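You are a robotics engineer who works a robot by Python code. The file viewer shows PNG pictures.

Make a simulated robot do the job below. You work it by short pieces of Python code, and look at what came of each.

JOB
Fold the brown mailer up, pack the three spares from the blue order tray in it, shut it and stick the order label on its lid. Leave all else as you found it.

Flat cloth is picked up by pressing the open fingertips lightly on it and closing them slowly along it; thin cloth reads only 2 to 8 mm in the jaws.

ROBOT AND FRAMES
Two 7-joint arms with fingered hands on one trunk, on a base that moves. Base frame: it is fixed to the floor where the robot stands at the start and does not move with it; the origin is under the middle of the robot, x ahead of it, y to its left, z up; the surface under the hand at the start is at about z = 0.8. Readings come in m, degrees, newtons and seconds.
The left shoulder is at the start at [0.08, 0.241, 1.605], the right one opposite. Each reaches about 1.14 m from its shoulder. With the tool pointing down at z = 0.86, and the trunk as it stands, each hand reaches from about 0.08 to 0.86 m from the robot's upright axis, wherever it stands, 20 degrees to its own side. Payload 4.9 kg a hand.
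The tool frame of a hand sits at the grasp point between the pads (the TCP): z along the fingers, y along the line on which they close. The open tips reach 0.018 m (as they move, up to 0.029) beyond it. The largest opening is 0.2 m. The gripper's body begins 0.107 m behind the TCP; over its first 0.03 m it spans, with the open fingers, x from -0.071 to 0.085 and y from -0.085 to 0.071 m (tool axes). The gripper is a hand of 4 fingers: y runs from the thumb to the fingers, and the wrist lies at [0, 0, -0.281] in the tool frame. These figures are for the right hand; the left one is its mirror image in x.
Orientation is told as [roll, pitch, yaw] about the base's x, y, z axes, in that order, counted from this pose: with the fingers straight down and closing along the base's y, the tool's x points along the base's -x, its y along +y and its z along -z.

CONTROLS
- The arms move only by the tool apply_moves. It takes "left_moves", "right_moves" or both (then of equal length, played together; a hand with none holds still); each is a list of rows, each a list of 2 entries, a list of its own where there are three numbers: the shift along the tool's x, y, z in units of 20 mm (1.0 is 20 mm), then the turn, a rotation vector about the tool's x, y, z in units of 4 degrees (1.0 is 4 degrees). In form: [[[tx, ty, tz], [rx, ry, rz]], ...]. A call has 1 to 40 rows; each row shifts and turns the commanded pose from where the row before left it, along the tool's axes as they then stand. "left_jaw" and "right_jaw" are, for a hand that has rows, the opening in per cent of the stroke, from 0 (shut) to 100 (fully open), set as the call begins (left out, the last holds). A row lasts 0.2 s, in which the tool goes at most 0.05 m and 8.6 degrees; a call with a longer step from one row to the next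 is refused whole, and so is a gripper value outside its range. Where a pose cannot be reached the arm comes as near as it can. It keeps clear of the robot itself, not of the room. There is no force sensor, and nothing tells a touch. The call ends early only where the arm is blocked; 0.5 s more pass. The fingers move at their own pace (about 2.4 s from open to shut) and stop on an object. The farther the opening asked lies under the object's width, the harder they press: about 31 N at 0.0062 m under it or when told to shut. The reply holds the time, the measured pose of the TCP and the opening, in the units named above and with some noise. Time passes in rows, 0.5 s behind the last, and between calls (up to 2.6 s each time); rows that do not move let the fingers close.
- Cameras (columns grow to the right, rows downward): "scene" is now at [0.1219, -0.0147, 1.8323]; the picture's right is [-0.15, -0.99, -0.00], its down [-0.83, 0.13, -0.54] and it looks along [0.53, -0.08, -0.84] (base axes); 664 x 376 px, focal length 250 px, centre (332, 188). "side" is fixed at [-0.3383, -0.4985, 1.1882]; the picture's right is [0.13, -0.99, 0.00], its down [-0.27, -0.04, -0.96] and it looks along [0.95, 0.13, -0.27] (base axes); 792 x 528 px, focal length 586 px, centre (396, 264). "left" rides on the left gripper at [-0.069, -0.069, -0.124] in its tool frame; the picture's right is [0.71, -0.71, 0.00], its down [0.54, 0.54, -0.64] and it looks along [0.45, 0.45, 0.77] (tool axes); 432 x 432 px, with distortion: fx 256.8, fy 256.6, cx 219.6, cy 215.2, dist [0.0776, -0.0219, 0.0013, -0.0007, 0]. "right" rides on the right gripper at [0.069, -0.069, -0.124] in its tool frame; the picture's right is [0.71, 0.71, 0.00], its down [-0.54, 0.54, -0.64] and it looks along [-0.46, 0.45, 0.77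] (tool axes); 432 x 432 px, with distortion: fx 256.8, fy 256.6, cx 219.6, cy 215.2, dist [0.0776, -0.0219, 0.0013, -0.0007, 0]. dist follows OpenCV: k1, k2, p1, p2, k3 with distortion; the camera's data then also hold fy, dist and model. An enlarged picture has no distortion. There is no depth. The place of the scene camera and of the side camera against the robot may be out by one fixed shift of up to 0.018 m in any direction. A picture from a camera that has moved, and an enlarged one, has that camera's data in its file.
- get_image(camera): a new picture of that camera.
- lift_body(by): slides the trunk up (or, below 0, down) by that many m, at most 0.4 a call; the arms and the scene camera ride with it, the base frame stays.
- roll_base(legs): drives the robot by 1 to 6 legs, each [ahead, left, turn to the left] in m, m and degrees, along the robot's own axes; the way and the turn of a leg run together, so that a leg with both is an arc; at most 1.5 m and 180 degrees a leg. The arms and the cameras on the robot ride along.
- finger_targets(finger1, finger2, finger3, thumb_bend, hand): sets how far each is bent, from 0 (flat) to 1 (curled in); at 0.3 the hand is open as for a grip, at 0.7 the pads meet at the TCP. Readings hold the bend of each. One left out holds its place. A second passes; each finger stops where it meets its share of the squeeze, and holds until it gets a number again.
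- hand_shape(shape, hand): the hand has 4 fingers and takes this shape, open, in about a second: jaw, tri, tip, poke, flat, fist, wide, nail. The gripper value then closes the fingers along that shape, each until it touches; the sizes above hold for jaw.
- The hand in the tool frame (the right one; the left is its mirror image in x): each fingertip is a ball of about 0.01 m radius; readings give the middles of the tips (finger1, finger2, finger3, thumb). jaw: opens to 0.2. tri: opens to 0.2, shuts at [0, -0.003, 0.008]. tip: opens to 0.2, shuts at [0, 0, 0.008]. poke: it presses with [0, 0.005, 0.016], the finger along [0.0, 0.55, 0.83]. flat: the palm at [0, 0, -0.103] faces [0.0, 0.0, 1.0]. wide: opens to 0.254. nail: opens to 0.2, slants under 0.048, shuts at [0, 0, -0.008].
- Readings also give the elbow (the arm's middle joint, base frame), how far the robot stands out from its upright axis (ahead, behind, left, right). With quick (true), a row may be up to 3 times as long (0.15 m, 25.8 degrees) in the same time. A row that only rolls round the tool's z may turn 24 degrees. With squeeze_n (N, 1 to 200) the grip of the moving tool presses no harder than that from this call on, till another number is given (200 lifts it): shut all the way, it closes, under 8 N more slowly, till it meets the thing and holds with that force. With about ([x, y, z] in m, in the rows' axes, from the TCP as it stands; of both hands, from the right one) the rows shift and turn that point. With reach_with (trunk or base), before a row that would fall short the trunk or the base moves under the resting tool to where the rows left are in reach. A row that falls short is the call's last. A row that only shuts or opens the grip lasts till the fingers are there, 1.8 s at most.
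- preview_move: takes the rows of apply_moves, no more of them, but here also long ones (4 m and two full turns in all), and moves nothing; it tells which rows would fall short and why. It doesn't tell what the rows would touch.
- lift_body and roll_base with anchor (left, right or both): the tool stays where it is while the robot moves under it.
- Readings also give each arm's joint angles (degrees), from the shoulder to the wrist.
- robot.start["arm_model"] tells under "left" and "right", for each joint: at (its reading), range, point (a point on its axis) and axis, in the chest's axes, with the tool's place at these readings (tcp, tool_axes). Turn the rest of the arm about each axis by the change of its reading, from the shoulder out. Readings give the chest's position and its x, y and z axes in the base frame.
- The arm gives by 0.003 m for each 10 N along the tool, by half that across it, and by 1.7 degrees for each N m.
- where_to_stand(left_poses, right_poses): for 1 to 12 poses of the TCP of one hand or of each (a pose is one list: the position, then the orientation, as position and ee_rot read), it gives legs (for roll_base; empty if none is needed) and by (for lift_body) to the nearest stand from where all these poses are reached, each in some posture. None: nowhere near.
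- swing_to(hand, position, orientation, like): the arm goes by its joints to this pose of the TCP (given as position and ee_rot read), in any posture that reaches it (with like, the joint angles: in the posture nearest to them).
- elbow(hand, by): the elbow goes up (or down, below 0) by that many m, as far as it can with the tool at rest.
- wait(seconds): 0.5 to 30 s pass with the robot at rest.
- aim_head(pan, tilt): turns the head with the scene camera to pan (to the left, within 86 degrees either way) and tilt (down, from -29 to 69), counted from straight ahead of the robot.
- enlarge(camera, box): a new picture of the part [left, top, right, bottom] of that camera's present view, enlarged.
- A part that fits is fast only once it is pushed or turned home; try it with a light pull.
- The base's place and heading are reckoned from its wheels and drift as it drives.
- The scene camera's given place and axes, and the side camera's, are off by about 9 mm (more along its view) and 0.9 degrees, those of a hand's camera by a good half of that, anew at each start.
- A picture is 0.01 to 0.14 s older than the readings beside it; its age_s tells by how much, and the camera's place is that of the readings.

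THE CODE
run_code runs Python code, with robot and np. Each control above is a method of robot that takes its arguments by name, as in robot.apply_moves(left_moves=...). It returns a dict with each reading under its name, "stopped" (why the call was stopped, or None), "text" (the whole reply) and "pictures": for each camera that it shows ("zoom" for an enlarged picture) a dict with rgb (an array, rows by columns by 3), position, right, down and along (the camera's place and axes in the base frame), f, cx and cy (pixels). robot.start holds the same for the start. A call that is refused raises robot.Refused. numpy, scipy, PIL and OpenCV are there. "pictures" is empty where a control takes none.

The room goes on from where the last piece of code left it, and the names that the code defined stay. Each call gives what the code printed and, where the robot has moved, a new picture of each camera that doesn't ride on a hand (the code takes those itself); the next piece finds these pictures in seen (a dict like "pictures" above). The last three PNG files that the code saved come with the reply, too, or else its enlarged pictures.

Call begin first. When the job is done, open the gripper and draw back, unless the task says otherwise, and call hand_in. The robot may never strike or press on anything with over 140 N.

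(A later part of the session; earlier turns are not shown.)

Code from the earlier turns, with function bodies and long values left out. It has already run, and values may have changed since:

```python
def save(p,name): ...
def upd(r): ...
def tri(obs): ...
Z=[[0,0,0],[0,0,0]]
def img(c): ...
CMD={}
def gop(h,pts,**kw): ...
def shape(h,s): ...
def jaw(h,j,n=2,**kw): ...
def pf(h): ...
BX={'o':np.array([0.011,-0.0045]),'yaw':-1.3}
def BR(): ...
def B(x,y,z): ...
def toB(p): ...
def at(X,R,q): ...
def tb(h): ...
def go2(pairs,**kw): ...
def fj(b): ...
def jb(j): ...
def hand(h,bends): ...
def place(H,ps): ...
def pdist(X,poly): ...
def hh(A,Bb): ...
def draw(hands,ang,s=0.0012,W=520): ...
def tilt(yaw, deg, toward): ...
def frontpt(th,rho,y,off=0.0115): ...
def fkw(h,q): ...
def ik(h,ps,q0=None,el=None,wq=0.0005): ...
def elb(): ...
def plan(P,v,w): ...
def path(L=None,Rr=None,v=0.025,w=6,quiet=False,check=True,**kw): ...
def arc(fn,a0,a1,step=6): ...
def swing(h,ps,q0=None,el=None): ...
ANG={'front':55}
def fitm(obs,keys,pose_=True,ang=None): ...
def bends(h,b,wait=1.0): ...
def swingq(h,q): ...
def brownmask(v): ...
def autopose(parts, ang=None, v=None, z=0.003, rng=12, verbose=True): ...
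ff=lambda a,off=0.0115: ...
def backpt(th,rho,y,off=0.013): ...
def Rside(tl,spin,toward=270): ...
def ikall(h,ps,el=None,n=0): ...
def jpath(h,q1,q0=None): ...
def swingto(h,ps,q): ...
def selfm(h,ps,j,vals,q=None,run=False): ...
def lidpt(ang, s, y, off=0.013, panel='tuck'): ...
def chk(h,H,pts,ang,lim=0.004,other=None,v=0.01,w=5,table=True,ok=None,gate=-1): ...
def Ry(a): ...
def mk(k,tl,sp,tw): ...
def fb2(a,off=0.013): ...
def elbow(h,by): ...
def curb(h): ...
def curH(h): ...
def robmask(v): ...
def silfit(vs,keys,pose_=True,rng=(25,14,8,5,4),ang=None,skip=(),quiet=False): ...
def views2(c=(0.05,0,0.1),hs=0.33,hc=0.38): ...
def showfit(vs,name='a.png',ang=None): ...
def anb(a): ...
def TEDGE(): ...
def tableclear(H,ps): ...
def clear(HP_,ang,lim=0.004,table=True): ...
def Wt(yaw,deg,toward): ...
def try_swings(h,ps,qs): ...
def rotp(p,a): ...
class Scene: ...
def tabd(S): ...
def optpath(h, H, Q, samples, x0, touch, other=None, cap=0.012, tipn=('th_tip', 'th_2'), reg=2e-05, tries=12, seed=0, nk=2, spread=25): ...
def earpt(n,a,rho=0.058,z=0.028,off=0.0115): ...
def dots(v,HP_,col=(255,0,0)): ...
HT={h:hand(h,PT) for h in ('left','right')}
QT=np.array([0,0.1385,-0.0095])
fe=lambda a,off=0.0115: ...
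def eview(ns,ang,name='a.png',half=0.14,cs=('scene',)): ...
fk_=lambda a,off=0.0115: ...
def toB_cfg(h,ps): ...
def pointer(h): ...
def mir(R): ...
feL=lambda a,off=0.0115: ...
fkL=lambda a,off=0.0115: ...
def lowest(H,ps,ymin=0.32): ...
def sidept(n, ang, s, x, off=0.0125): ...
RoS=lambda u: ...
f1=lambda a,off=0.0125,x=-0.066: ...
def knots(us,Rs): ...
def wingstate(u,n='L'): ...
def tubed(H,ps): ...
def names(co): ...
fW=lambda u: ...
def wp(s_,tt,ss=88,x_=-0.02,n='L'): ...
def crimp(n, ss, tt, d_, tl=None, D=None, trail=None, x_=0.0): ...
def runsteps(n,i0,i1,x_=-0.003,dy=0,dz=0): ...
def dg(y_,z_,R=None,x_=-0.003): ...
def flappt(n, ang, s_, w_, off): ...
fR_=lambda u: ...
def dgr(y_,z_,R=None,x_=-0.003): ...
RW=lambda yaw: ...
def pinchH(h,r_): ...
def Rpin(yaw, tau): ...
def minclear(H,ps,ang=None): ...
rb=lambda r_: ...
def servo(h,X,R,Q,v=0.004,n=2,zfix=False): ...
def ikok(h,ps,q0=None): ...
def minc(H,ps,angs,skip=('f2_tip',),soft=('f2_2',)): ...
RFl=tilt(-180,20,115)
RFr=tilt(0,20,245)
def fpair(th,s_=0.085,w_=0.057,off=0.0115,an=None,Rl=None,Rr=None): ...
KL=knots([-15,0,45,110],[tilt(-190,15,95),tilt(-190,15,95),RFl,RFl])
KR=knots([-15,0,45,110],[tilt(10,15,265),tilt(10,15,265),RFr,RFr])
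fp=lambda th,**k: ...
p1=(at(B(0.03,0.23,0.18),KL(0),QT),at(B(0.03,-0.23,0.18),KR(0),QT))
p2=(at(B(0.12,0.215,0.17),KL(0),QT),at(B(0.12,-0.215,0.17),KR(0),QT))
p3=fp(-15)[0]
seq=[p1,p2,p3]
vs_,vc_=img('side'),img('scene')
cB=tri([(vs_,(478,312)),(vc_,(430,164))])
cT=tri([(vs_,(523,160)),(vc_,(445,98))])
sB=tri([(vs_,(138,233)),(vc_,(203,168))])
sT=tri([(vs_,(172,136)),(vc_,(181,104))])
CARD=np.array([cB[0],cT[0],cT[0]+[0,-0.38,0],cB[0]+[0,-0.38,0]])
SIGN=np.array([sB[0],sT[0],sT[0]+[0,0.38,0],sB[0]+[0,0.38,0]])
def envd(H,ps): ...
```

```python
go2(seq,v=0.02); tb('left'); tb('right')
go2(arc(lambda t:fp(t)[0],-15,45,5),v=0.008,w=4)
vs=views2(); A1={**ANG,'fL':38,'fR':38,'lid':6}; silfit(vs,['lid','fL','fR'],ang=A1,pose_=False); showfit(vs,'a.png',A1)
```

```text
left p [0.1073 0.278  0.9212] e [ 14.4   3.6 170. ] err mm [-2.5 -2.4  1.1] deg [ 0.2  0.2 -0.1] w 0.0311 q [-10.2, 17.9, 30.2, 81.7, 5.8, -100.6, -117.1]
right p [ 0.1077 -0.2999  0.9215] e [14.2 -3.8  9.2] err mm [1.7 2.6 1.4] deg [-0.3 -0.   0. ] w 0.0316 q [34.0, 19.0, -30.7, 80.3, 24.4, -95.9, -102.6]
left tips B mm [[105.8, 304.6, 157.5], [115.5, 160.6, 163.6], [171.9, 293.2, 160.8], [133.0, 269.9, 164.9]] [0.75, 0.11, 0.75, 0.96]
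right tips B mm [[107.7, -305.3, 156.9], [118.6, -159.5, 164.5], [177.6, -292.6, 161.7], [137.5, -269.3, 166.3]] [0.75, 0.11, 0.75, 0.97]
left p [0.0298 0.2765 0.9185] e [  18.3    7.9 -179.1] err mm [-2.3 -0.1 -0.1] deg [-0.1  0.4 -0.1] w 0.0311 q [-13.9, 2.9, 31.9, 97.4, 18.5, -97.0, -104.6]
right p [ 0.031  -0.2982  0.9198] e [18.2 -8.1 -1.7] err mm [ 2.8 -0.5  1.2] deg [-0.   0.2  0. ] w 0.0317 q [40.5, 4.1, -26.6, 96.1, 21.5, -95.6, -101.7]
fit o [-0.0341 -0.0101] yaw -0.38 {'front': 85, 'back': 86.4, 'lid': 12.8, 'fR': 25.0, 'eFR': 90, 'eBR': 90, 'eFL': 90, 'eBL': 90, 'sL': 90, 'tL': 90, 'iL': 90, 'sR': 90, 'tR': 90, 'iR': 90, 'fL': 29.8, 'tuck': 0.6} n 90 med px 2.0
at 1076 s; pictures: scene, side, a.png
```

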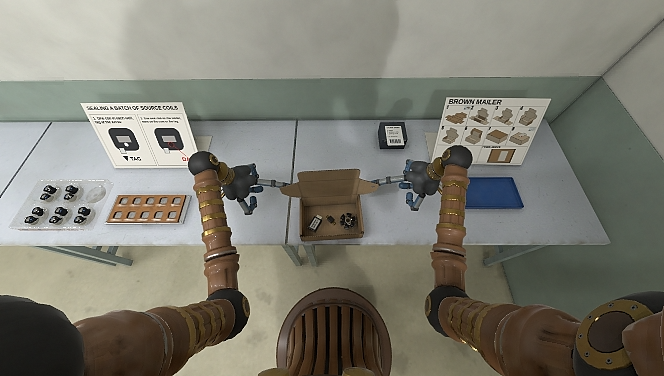

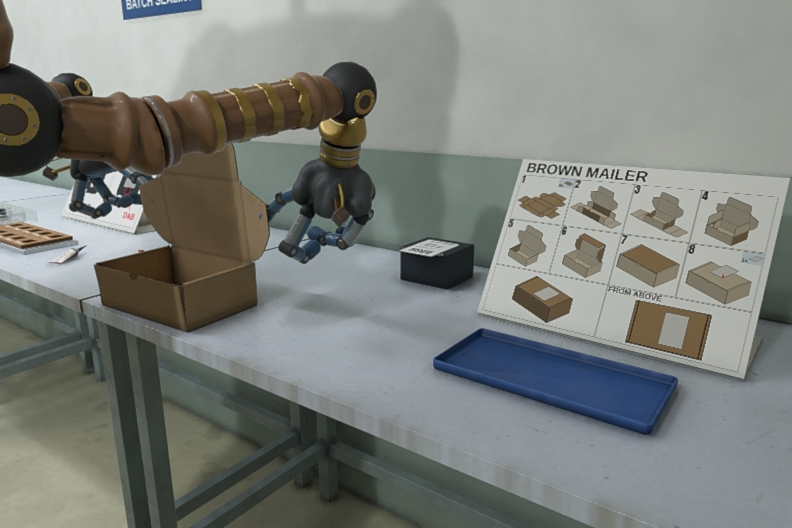

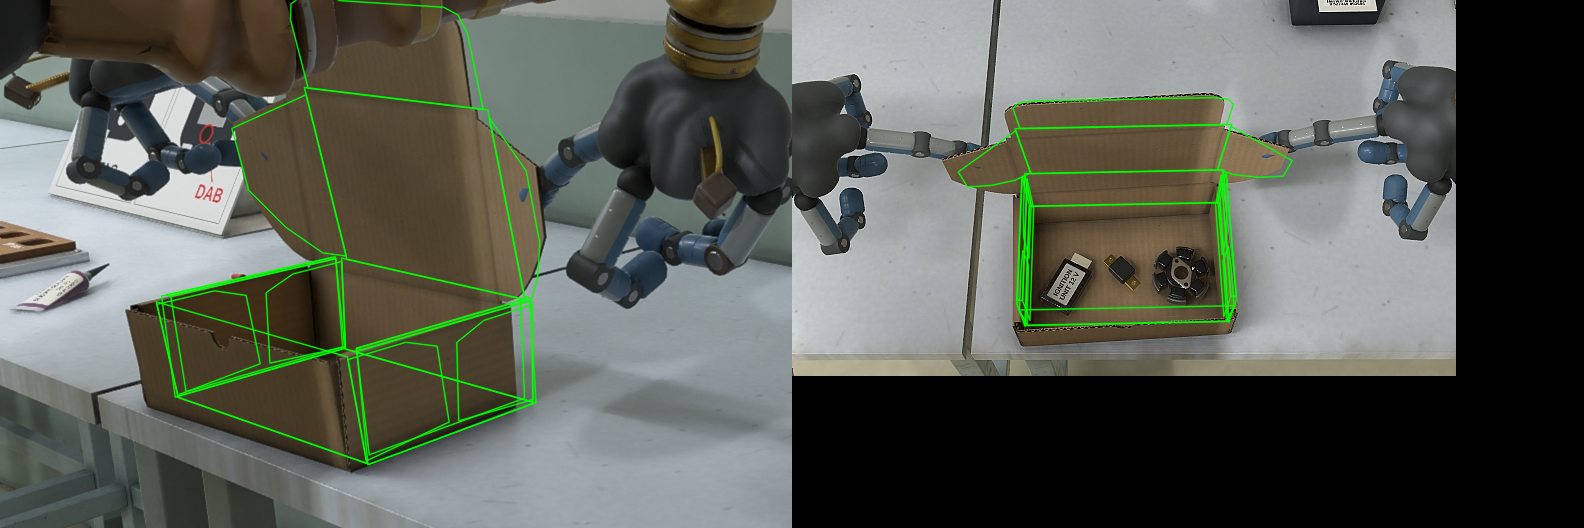

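```python
BX['o']=BX['o']+[-0.02,0.005]; BX['yaw']=2
ANG.update(fL=20,fR=20,lid=6,back=88)
silfit(vs,['back','lid','fL','fR'],rng=(20,14,8,5,4)); showfit(vs); tb('left'); tb('right')
```

```text
fit o [-0.0531 -0.0062] yaw 1.82 {'front': 85, 'back': 87.0, 'lid': 7.5, 'fR': 12.8, 'eFR': 90, 'eBR': 90, 'eFL': 90, 'eBL': 90, 'sL': 90, 'tL': 90, 'iL': 90, 'sR': 90, 'tR': 90, 'iR': 90, 'fL': 6.6, 'tuck': 0.6} n 252 med px 0.6
left tips B mm [[53.7, 292.7, 151.3], [81.1, 150.3, 171.7], [120.3, 291.4, 159.6], [84.9, 263.0, 163.1]] [0.75, 0.02, 0.75, 0.95]
right tips B mm [[33.4, -304.9, 151.4], [76.0, -163.6, 173.4], [103.9, -308.3, 161.7], [69.5, -277.1, 165.5]] [0.75, 0.0, 0.75, 0.96]
at 1076 s; pictures: a.png
```

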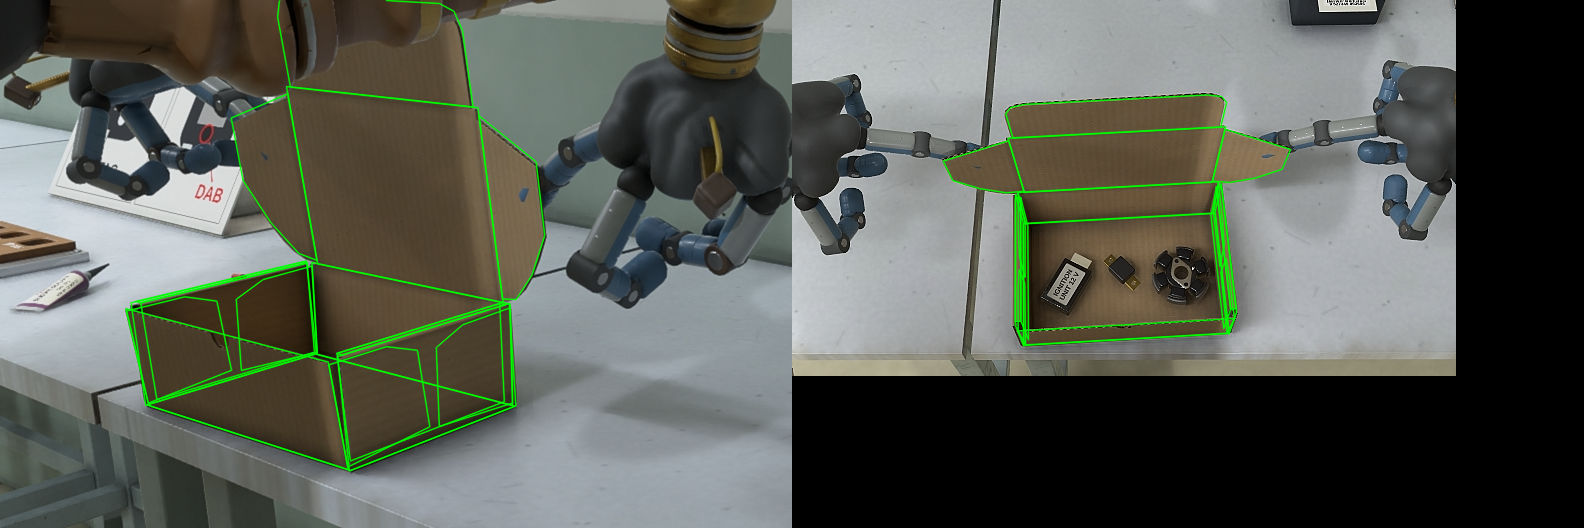

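```python
pl,Rl=CMD['left']; pr,Rr_=CMD['right']
go2([((pl+[0.012,0.02,0],Rl),(pr+[0.012,-0.02,0],Rr_)),((pl+[0.012,0.07,0],Rl),(pr+[0.012,-0.07,0],Rr_)),((np.array([-0.08,0.34,0.98]),tilt(-170,15,120)),(np.array([-0.12,-0.34,0.96]),tilt(-20,15,230)))],v=0.015)
ANG.update(fL=3,fR=5,lid=2)
vs=views2(); silfit(vs,['back','lid','fL','fR'])
Rq=tilt(-50,20,220)
pts=[at(B(-0.14,-0.10,0.11),Rq,QT),at(B(-0.115,-0.005,0.06),Rq,QT)]
chk('right',HT['right'],pts+[at(B(-0.0945,-0.005,0.06),Rq,QT)],ANG,lim=0.008,other=curH('left'),ok=('f2_',)); print([ikok('right',p) for p in pts])
gop('right',pts,v=0.02); elb()
gop('right',[at(B(-0.0945+0.035,-0.005,0.06),Rq,QT)],v=0.005)
gop('right',[at(B(-0.085,-0.02,0.065),Rq,QT),at(B(-0.11,-0.15,0.11),Rq,QT)],v=0.015,quiet=True)
BX['o']=BX['o']+[0.033,0]
vs=views2(); silfit(vs,['back','lid','fL','fR']); showfit(vs)
```

```text
left p [-0.0807  0.3394  0.9803] e [  14.     4.8 -167.8] err mm [-0.7 -0.6  0.3] deg [ 0.1  0.3 -0.2] w 0.031 q [-13.2, -9.1, 35.2, 117.4, 20.8, -106.1, -92.5]
right p [-0.1162 -0.3386  0.9615] e [ 13.8  -5.2 -18.4] err mm [3.8 1.4 1.5] deg [-0.4 -0.   0.4] w 0.0317 q [48.9, -13.9, -20.1, 119.7, 10.2, -104.3, -99.9]
fit o [-0.0533 -0.0068] yaw 2.04 {'front': 85, 'back': 87.6, 'lid': 1.6, 'fR': 5.8, 'eFR': 90, 'eBR': 90, 'eFL': 90, 'eBL': 90, 'sL': 90, 'tL': 90, 'iL': 90, 'sR': 90, 'tR': 90, 'iR': 90, 'fL': 2.0, 'tuck': 0.6} n 260 med px 0.7
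chk {'f2_tip/front': 1, 'f2_2/front': 2} (270, 'f2_2', 'f2_tip')
[(np.True_, 19, array([ 55., -47., -13., 121.,  11., -75., -92.])), (np.True_, 17, array([ 55., -49., -22., 111.,   4., -62., -85.]))]
right p [-0.2627 -0.1002  0.8041] e [ 19.8  -0.1 -48.1] err mm [-0.5  0.7  0.4] deg [-0.2  0.1 -0.1] w 0.0317 q [4.9, -37.7, -12.7, 111.1, 5.2, -58.5, -40.9]
left elbow W [-0.495  0.269  1.152]
right elbow W [-0.716 -0.21   1.223]
right p [-0.2062 -0.0984  0.8043] e [ 19.8   0.  -47.9] err mm [0.6 0.4 0.6] deg [-0.1  0.1  0.1] w 0.0315 q [5.3, -30.9, -13.6, 108.2, 5.5, -62.2, -39.6]
fit o [-0.0151 -0.0079] yaw -1.41 {'front': 85, 'back': 86.8, 'lid': 1.8, 'fR': 4.9, 'eFR': 90, 'eBR': 90, 'eFL': 90, 'eBL': 90, 'sL': 90, 'tL': 90, 'iL': 90, 'sR': 90, 'tR': 90, 'iR': 90, 'fL': 1.7, 'tuck': 0.6} n 190 med px 0.8
at 1092 s; pictures: scene, side, a.png
```

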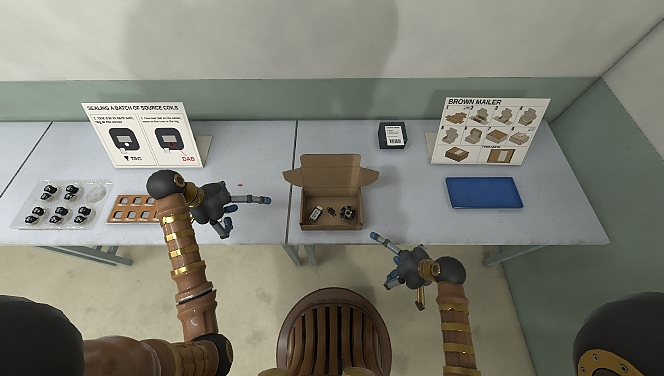

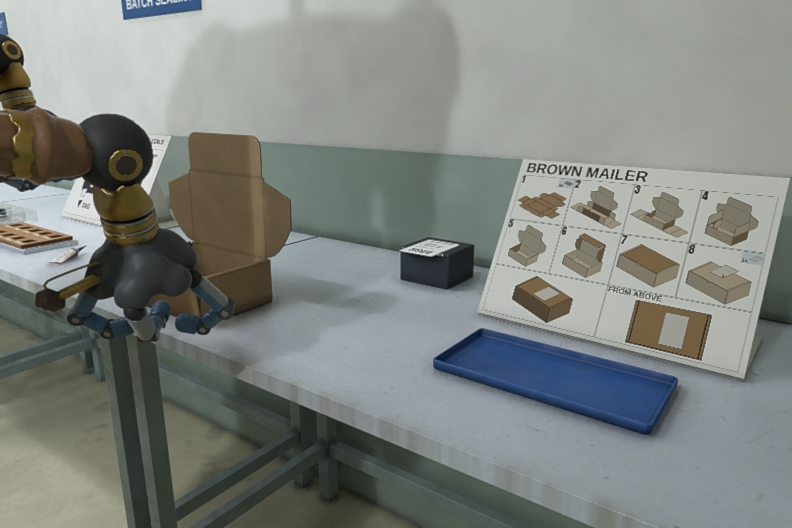

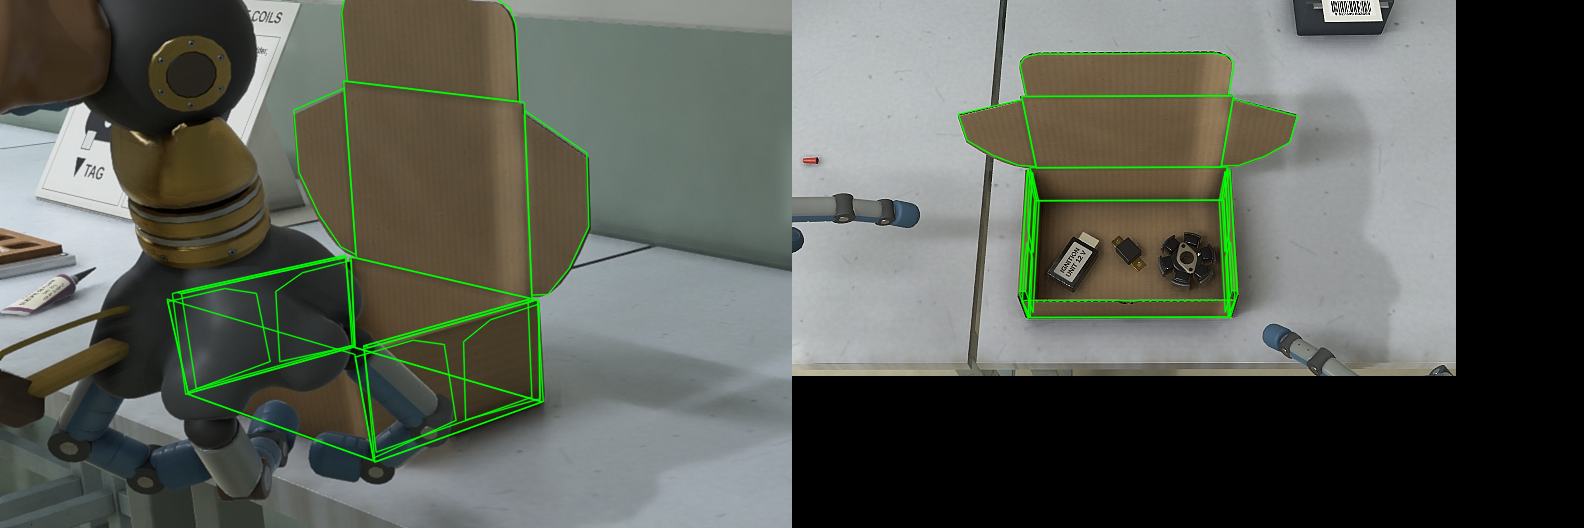

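```python
shape('left','jaw'); jaw('left',8,n=10); pf('left')
H8={h:hand(h,[jb(8)]*4) for h in ('left','right')}
def holdps(h,z_,x_=0.034,y_=0.0,tl=17):
    rr=0.018/2**.5; sx=1 if h=='right' else -1
    R=tilt(-45 if h=='right' else -135,tl,180)
    return at(B(x_,y_,z_),R,[sx*rr/2**.5,-rr/2**.5,0.008])
for z_ in (0.12,0.05,0.013): print(z_,minclear(H8['left'],holdps('left',z_)),(place(H8['left'],holdps('left',z_))[0][np.char.endswith(np.array(H8['left'][1]),'tip')][:,:3]*1000).round().tolist())
KL=knots([-15,0,45,120],[tilt(-190,15,95),tilt(-190,15,95),tilt(-180,20,115),tilt(-180,20,115)]); KR=knots([-15,0,45,120],[tilt(10,15,265),tilt(10,15,265),tilt(0,20,245),tilt(0,20,245)])
ptsR=[at(B(-0.05,-0.23,0.17),tilt(-10,15,240),QT),at(B(0.03,-0.23,0.18),KR(0),QT),at(B(0.115,-0.215,0.17),KR(0),QT),fp(-10)[0][1]]
chk('right',HT['right'],ptsR,ANG,lim=0.008,ok=()); print([envd(HT['right'],p)['disp'] for p in ptsR],[ikok('right',p) for p in ptsR])
gop('right',ptsR,v=0.02); elb()
ptsL=[holdps('left',0.14,x_=-0.02,y_=0.2),holdps('left',0.13,x_=0.02),holdps('left',0.06),holdps('left',0.02)]
chk('left',H8['left'],ptsL,ANG,lim=0.008,other=curH('right'),ok=())
gop('left',ptsL,v=0.02); tb('left'); save(img('left'),'b.png')
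```

```text
jaw [0.67, 0.67, 0.67, 0.67] [[-0.0164, -0.0003, 0.0079], [0.0001, 0.0169, 0.0075], [0.0173, 0.0003, 0.0078], [-0.0002, -0.0169, 0.0079]] 0.0162
0.12 (2, 'f2_1/lid') [[34.0, -13.0, 120.0], [58.0, -13.0, 127.0], [58.0, 13.0, 127.0], [34.0, 13.0, 120.0]]
0.05 (0, 'f2_1/lid') [[34.0, -13.0, 50.0], [58.0, -13.0, 57.0], [58.0, 13.0, 57.0], [34.0, 13.0, 50.0]]
0.013 (-1, 'f2_1/back') [[34.0, -13.0, 13.0], [58.0, -13.0, 20.0], [58.0, 13.0, 20.0], [34.0, 13.0, 13.0]]
chk {} 
[np.float64(0.304), np.float64(0.19), np.float64(0.121), np.float64(0.125)] [(np.True_, 15, array([   2.,   -8.,   22.,  110.,   18., -100., -100.])), (np.True_, 10, array([  16.,   11.,    5.,   90.,   14., -105., -118.])), (np.True_, 17, array([  17.,   21.,   -1.,   74.,   15.,  -98., -114.])), (np.True_, 17, array([  12.,   18.,   -1.,   78.,   15.,  -98., -109.]))]
right p [ 0.11   -0.3031  0.9261] e [14.3 -3.8  8.2] err mm [2.9 1.4 3.1] deg [-0.2  0.   0.1] w 0.0318 q [-11.3, 19.9, 31.7, 79.8, 4.3, -100.2, -117.5]
left elbow W [-0.502  0.271  1.15 ]
right elbow W [-0.292 -0.23   1.191]
chk {'f2_1/lid': -1, 'f3_1/lid': -1, 'f2_0/lid': 2, 'f3_0/lid': 2, 'f2_2/back': 5, 'f3_2/back': 5, 'f2_2/lid': 7, 'f3_2/lid': 7, 'f2_1/back': 0, 'f3_1/back': 0, 'f1_tip/floor': 7, 'th_tip/floor': 7, 'f2_0/back': 6, 'f3_0/back': 6} (106, 'f2_1', 'f2_tip')
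left p [ 0.0271 -0.0124  0.8322] e [  12.    11.8 -135.2] err mm [-1.6 -3.5  0.8] deg [ 0.   0.2 -0. ] w 0.0162 q [-28.3, 3.1, -1.6, 85.6, -8.4, -73.9, -14.3]
left tips B mm [[33.3, -14.9, 21.2], [56.0, -15.4, 28.5], [56.5, 8.5, 28.3], [33.1, 8.3, 21.2]] [0.67, 0.67, 0.67, 0.67]
at 1109 s; pictures: scene, side, b.png
```

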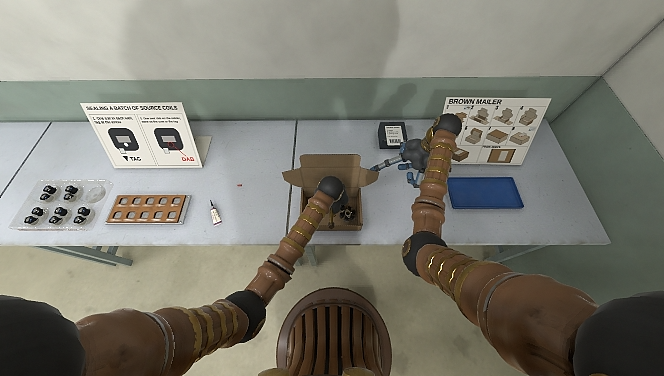

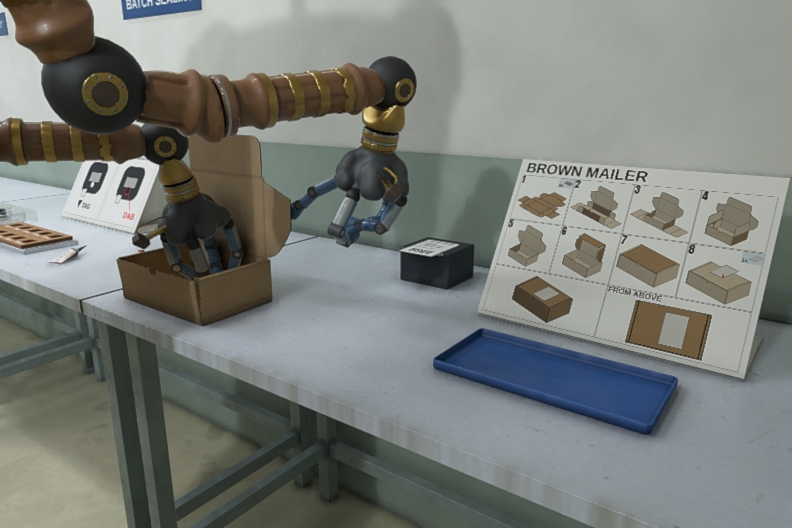

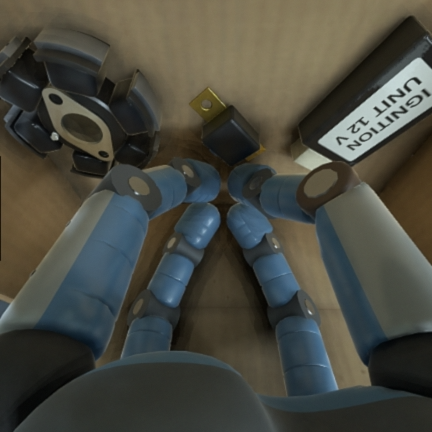

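```python
gop('left',[holdps('left',0.0045,x_=0.033)],v=0.004); tb('left')
gop('right',arc(lambda t:fp(t,s_=0.08)[0][1],-10,55,5),v=0.008,w=4)
vs=views2(); A1={**ANG,'fR':50,'lid':6}; o_=dict(BX); silfit(vs,['lid','fR'],ang=A1); showfit(vs,'b.png',A1)
```

```text
left p [ 0.0249 -0.0101  0.824 ] e [  12.    11.8 -135.2] err mm [-2.8 -1.2  8.1] deg [ 0.   0.2 -0. ] w 0.0161 q [-28.2, 3.3, -1.6, 84.0, -8.3, -72.7, -14.3]
left tips B mm [[31.7, -13.4, 14.9], [53.7, -13.1, 20.3], [54.2, 10.8, 20.1], [31.8, 8.9, 15.6]] [0.68, 0.67, 0.67, 0.67]
right p [ 0.027  -0.2889  0.9111] e [18.3 -8.3 -3.2] err mm [ 1.1  0.8 -0.4] deg [ 0.   0.  -0.4] w 0.0318 q [-16.8, 3.4, 33.2, 95.9, 18.0, -95.1, -103.4]
fit o [-0.0149 -0.0083] yaw -1.54 {'front': 85, 'back': 86.8, 'lid': 9.7, 'fR': 51.1, 'eFR': 90, 'eBR': 90, 'eFL': 90, 'eBL': 90, 'sL': 90, 'tL': 90, 'iL': 90, 'sR': 90, 'tR': 90, 'iR': 90, 'fL': 1.7, 'tuck': 0.6} n 183 med px 0.6
at 1114 s; pictures: scene, side, b.png
```

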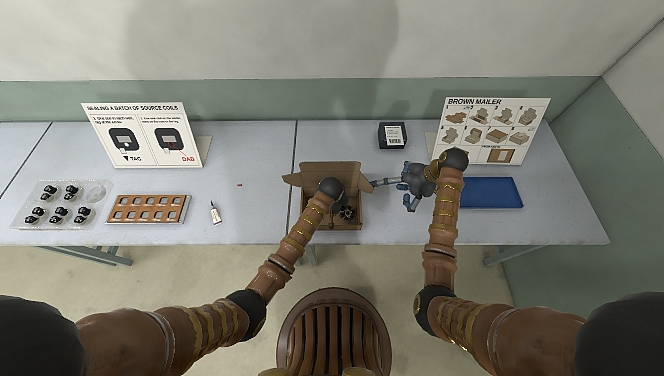

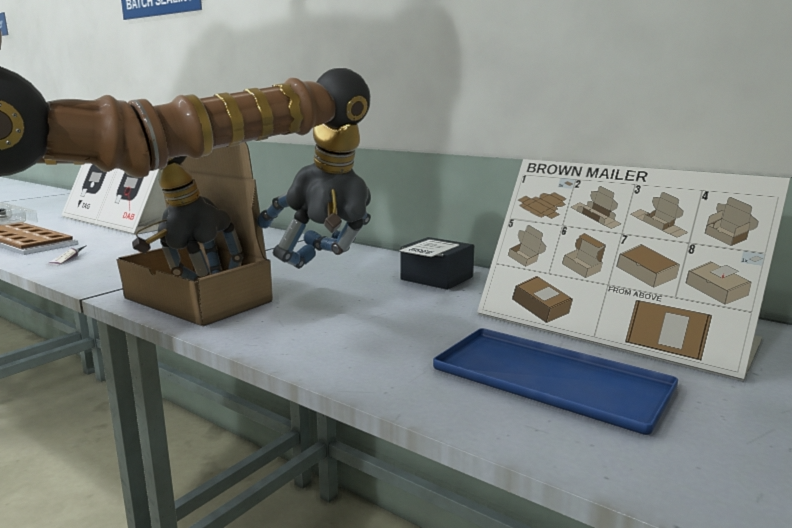

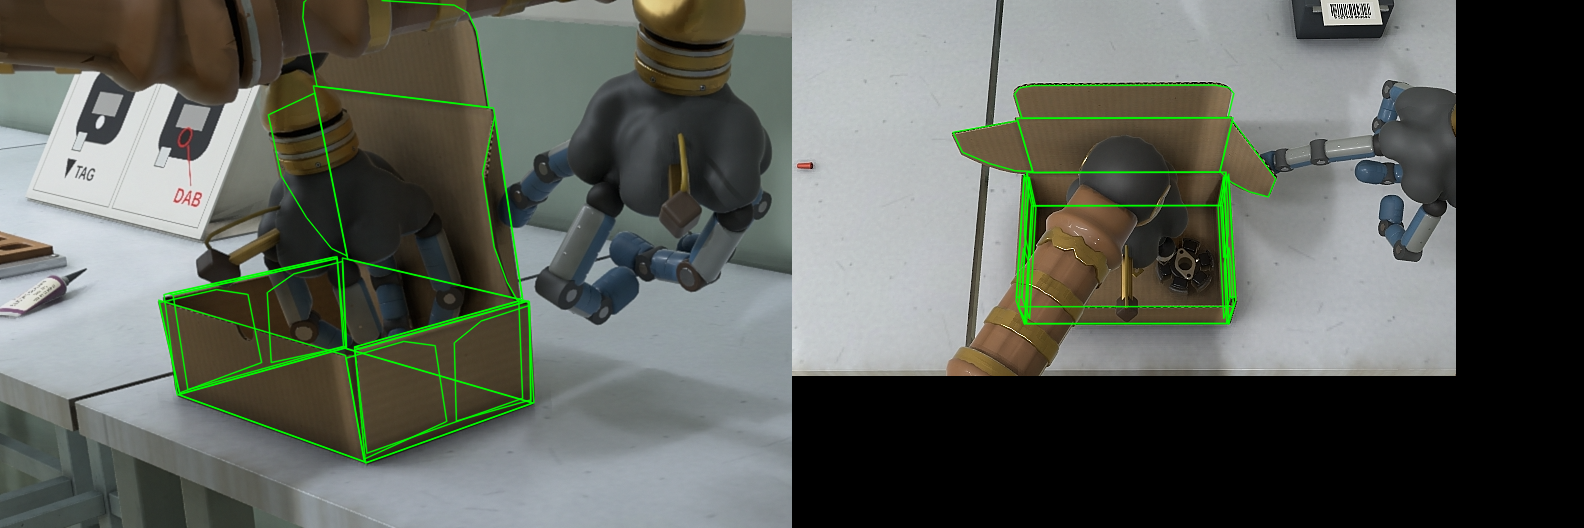

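```python
gop('right',arc(lambda t:fp(t,s_=0.08)[0][1],55,108,5),v=0.008,w=4)
vs=views2(); A1={**ANG,'fR':108,'lid':4}; silfit(vs,['lid','fR'],ang=A1,pose_=False); showfit(vs,'b.png',A1)
gop('right',arc(lambda t:fp(t,s_=0.08)[0][1],108,60,8)+[at(B(0.03,-0.22,0.17),KR(60),QT)],v=0.012,w=4)
ANG.update(fR=72,lid=3); vs=views2(); silfit(vs,['lid','fR']); showfit(vs)
```

```text
right p [ 0.0102 -0.242   0.913 ] e [18.4 -8.4 -2.8] err mm [ 0.7 -0.9  1.1] deg [ 0.1 -0.1 -0. ] w 0.0318 q [-20.2, -0.8, 29.4, 100.0, 19.7, -93.2, -96.5]
fit o [-0.0149 -0.0083] yaw -1.54 {'front': 85, 'back': 86.8, 'lid': 4.0, 'fR': 108.0, 'eFR': 90, 'eBR': 90, 'eFL': 90, 'eBL': 90, 'sL': 90, 'tL': 90, 'iL': 90, 'sR': 90, 'tR': 90, 'iR': 90, 'fL': 1.7, 'tuck': 0.6} n 165 med px 0.4
right p [ 0.0116 -0.359   0.9214] e [18.3 -8.4 -2.8] err mm [ 1.  -1.1  3.3] deg [ 0.  -0.1 -0. ] w 0.0318 q [-10.4, 4.9, 35.8, 96.0, 17.4, -99.4, -112.0]
fit o [-0.0147 -0.0081] yaw -1.60 {'front': 85, 'back': 86.8, 'lid': 2.6, 'fR': 73.1, 'eFR': 90, 'eBR': 90, 'eFL': 90, 'eBL': 90, 'sL': 90, 'tL': 90, 'iL': 90, 'sR': 90, 'tR': 90, 'iR': 90, 'fL': 1.7, 'tuck': 0.6} n 195 med px 0.5
at 1120 s; pictures: scene, side, b.png, a.png
```

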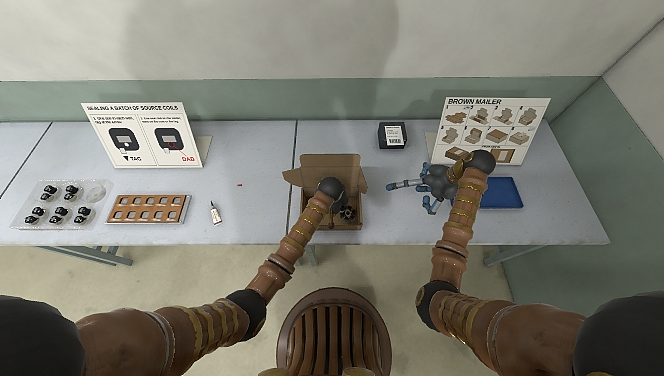

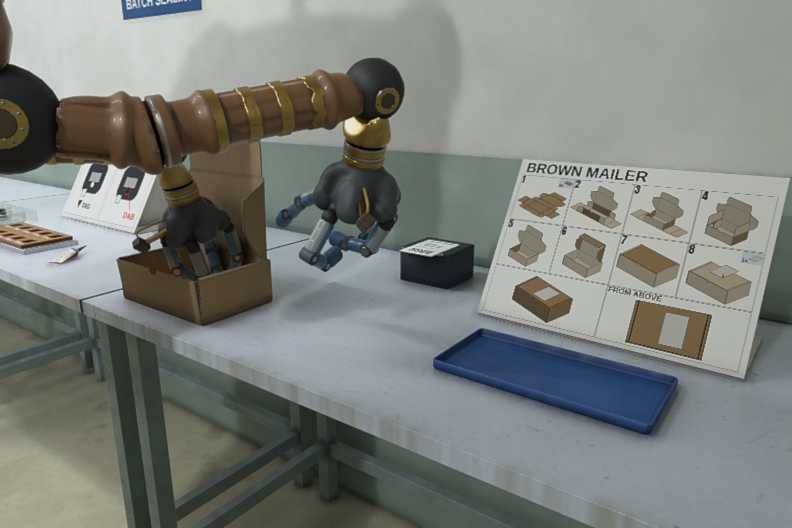

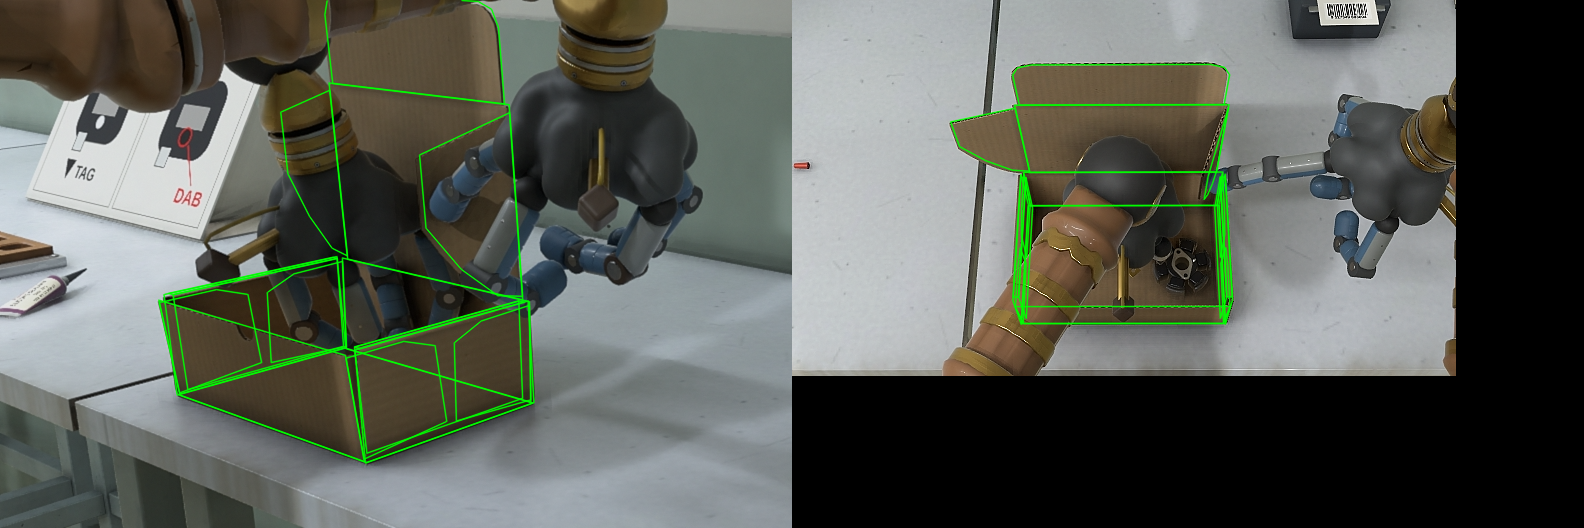

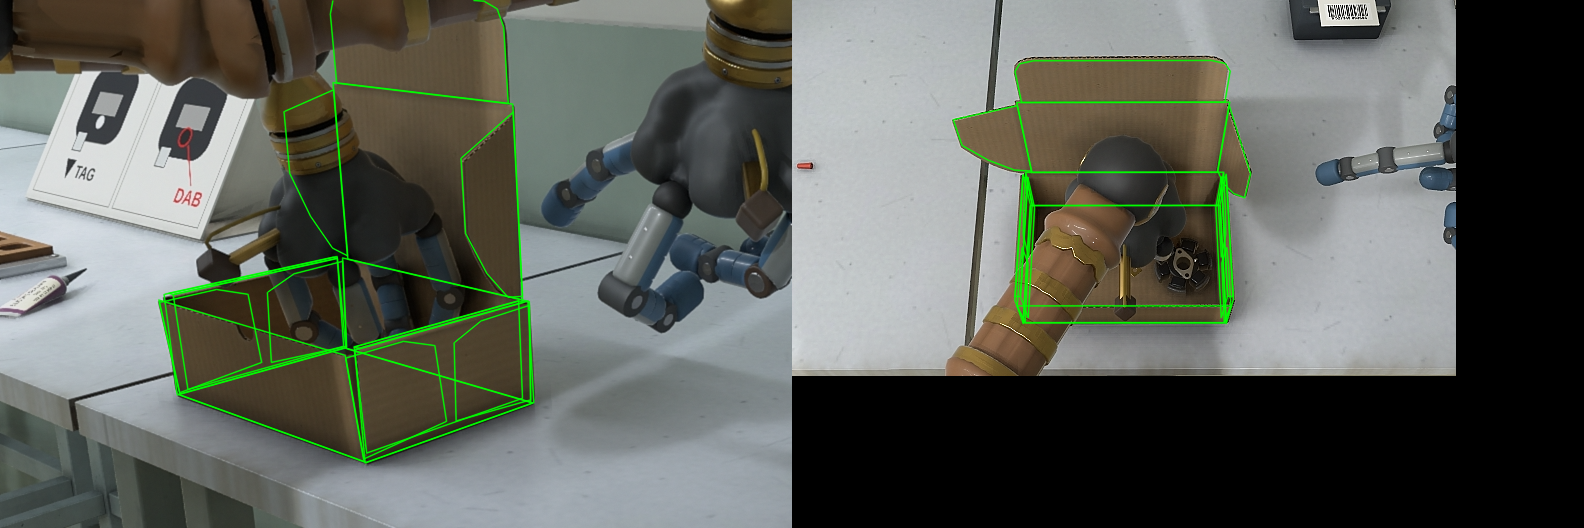

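```python
gop('left',[holdps('left',0.02,x_=0.032)],v=0.004,quiet=True)
pts=[holdps('left',0.06,x_=0.03),holdps('left',0.13,x_=0.01),holdps('left',0.14,x_=-0.03,y_=0.2),(np.array([-0.08,0.34,0.98]),tilt(-170,15,120))]
chk('left',H8['left'],pts,ANG,lim=0.004,other=curH('right'),ok=())
gop('left',pts,v=0.02,quiet=True)
gop('right',[(np.array([-0.06,-0.36,0.96]),tilt(-30,17,200))],v=0.02,quiet=True)
pointer('left'); shape('right','jaw'); jaw('right',8,n=10); pf('right')
ptsL=[at(B(0.03,0.23,0.18),KL(0),QT),at(B(0.115,0.215,0.17),KL(0),QT),fp(-12)[0][0]]
chk('left',HT['left'],ptsL,ANG,lim=0.008,ok=())
gop('left',ptsL,v=0.02)
ptsR=[holdps('right',0.14,x_=-0.05,y_=-0.2),holdps('right',0.135,x_=-0.05,y_=-0.03),holdps('right',0.13,x_=0.015),holdps('right',0.06,x_=0.032),holdps('right',0.02,x_=0.032)]
chk('right',H8['right'],ptsR,ANG,lim=0.008,other=curH('left'),ok=())
gop('right',ptsR,v=0.02); tb('right'); elb(); save(img('right'),'b.png')
```

```text
chk {'f2_1/back': 4, 'f3_1/back': 4, 'f2_1/lid': 2, 'f3_1/lid': 2} (147, 'palm', 'f2_tip')
fingers [0.75, 0.1, 0.75, 0.95] [[-0.0339, 0.0002, -0.0388], [0.0002, 0.1398, -0.0092], [0.0347, 0.0008, -0.039], [0.0001, 0.0313, -0.0379]] 0.0312
jaw [0.67, 0.67, 0.67, 0.66] [[0.0183, 0.0, 0.008], [0.0001, 0.0187, 0.0082], [-0.0183, -0.0001, 0.0072], [0.0002, -0.0186, 0.0077]] 0.0172
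chk {} 
left p [0.1225 0.2804 0.9235] e [ 14.7   3.8 168.9] err mm [-0.7 -0.6  0.2] deg [-0.2  0.1 -0.2] w 0.0312 q [-12.3, 21.0, 34.5, 78.5, 3.0, -100.1, -120.2]
chk {'f2_1/lid': 1, 'f3_1/lid': 1, 'f2_0/lid': 4, 'f3_0/lid': 4, 'f2_1/back': 2, 'f3_1/back': 2, 'f2_2/back': 7, 'f3_2/back': 7, 'f1_tip/floor': 7, 'th_tip/floor': 7, 'f2_0/back': 8, 'f3_0/back': 8} (108, 'f2_0', 'f2_tip')
right p [ 0.0286 -0.0102  0.8323] e [ 12.  -12.  -47.5] err mm [ 1.5 -0.9  0.9] deg [-0.2  0.1  0.3] w 0.0172 q [-28.1, 3.9, -2.5, 84.5, -9.0, -74.0, -12.8]
right tips B mm [[33.3, 12.0, 20.8], [58.3, 12.6, 28.2], [57.5, -12.6, 28.0], [33.0, -13.9, 21.1]] [0.67, 0.67, 0.67, 0.66]
left elbow W [-0.275  0.212  1.194]
right elbow W [-0.414 -0.213  1.157]
at 1156 s; pictures: scene, side, b.png
```

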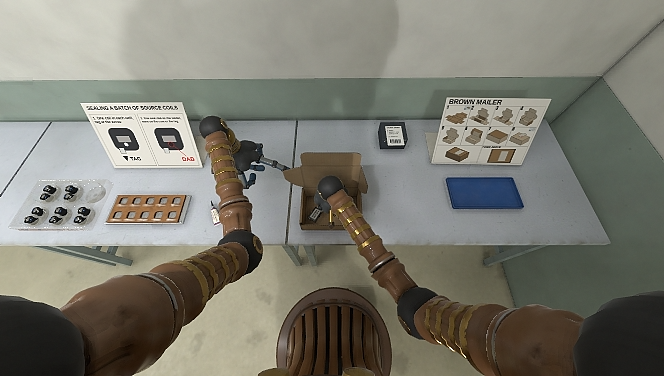

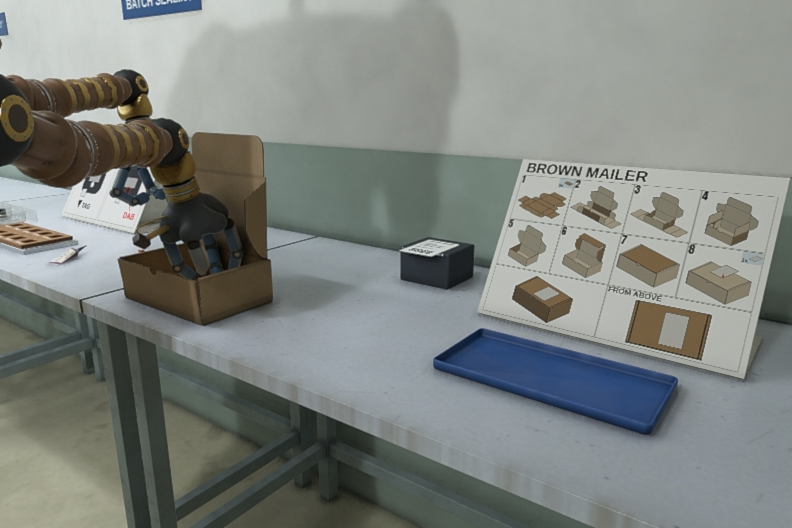

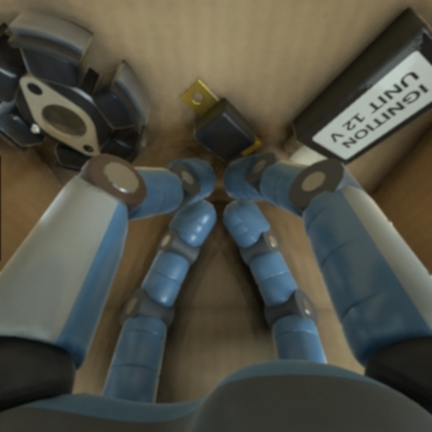

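```python
gop('right',[holdps('right',0.0045,x_=0.032)],v=0.004); tb('right')
gop('left',arc(lambda t:fp(t,s_=0.08)[0][0],-12,108,5),v=0.008,w=4)
vs=views2(); A1={**ANG,'fL':108,'lid':4}; silfit(vs,['lid','fL'],ang=A1,pose_=False); showfit(vs,'b.png',A1)
gop('left',arc(lambda t:fp(t,s_=0.08)[0][0],108,60,8)+[at(B(0.03,0.20,0.17),KL(60),QT)],v=0.012,w=4)
ANG.update(fL=73)
gop('right',[holdps('right',0.02,x_=0.031)],v=0.004,quiet=True)
pts=[holdps('right',0.06,x_=0.03),holdps('right',0.13,x_=0.0),holdps('right',0.135,x_=-0.06,y_=-0.03),holdps('right',0.14,x_=-0.06,y_=-0.2),(np.array([-0.07,-0.36,0.98]),tilt(-10,15,240))]
chk('right',H8['right'],pts,ANG,lim=0.004,other=curH('left'),ok=())
gop('right',pts,v=0.02,quiet=True); pointer('right')
vs=views2(); silfit(vs,['back','lid','fL','fR']); showfit(vs)
```

```text
right p [ 0.0295 -0.01    0.8218] e [ 11.6 -11.8 -47.3] err mm [ 2.4 -0.7  5.9] deg [-0.3  0.5  0.5] w 0.0164 q [-28.0, 4.4, -2.6, 82.3, -9.0, -72.6, -12.5]
right tips B mm [[39.1, 7.5, 14.8], [54.2, 7.4, 18.9], [53.6, -9.2, 19.8], [38.2, -8.3, 15.8]] [0.71, 0.7, 0.7, 0.67]
left p [0.0167 0.2207 0.9102] e [ 18.8   7.9 179.8] err mm [-3.7 -2.3 -0.9] deg [-0.5  0.4 -0.2] w 0.0311 q [-22.2, -0.2, 32.7, 99.1, 20.0, -94.0, -98.7]
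fit o [-0.0147 -0.0081] yaw -1.60 {'front': 85, 'back': 86.8, 'lid': 5.9, 'fR': 73.1, 'eFR': 90, 'eBR': 90, 'eFL': 90, 'eBL': 90, 'sL': 90, 'tL': 90, 'iL': 90, 'sR': 90, 'tR': 90, 'iR': 90, 'fL': 108.0, 'tuck': 0.6} n 153 med px 1.3
left p [0.0288 0.3177 0.9181] e [ 18.6   8.  179.7] err mm [ 0.2 -1.8 -0. ] deg [-0.3  0.3 -0.3] w 0.0312 q [-13.6, 5.4, 37.9, 95.0, 17.1, -99.2, -112.0]
chk {'f2_1/lid': 2, 'f3_1/lid': 2} (125, 'palm', 'f2_tip')
fingers [0.75, 0.1, 0.75, 0.95] [[0.0339, 0.0005, -0.0392], [0.0006, 0.1395, -0.0102], [-0.0335, 0.0008, -0.0387], [0.0005, 0.031, -0.0381]] 0.0313
fit o [-0.0117 -0.0082] yaw -1.82 {'front': 85, 'back': 88.2, 'lid': 0.6, 'fR': 73.2, 'eFR': 90, 'eBR': 90, 'eFL': 90, 'eBL': 90, 'sL': 90, 'tL': 90, 'iL': 90, 'sR': 90, 'tR': 90, 'iR': 90, 'fL': 70.2, 'tuck': 0.6} n 254 med px 0.6
at 1183 s; pictures: scene, side, b.png, a.png
```

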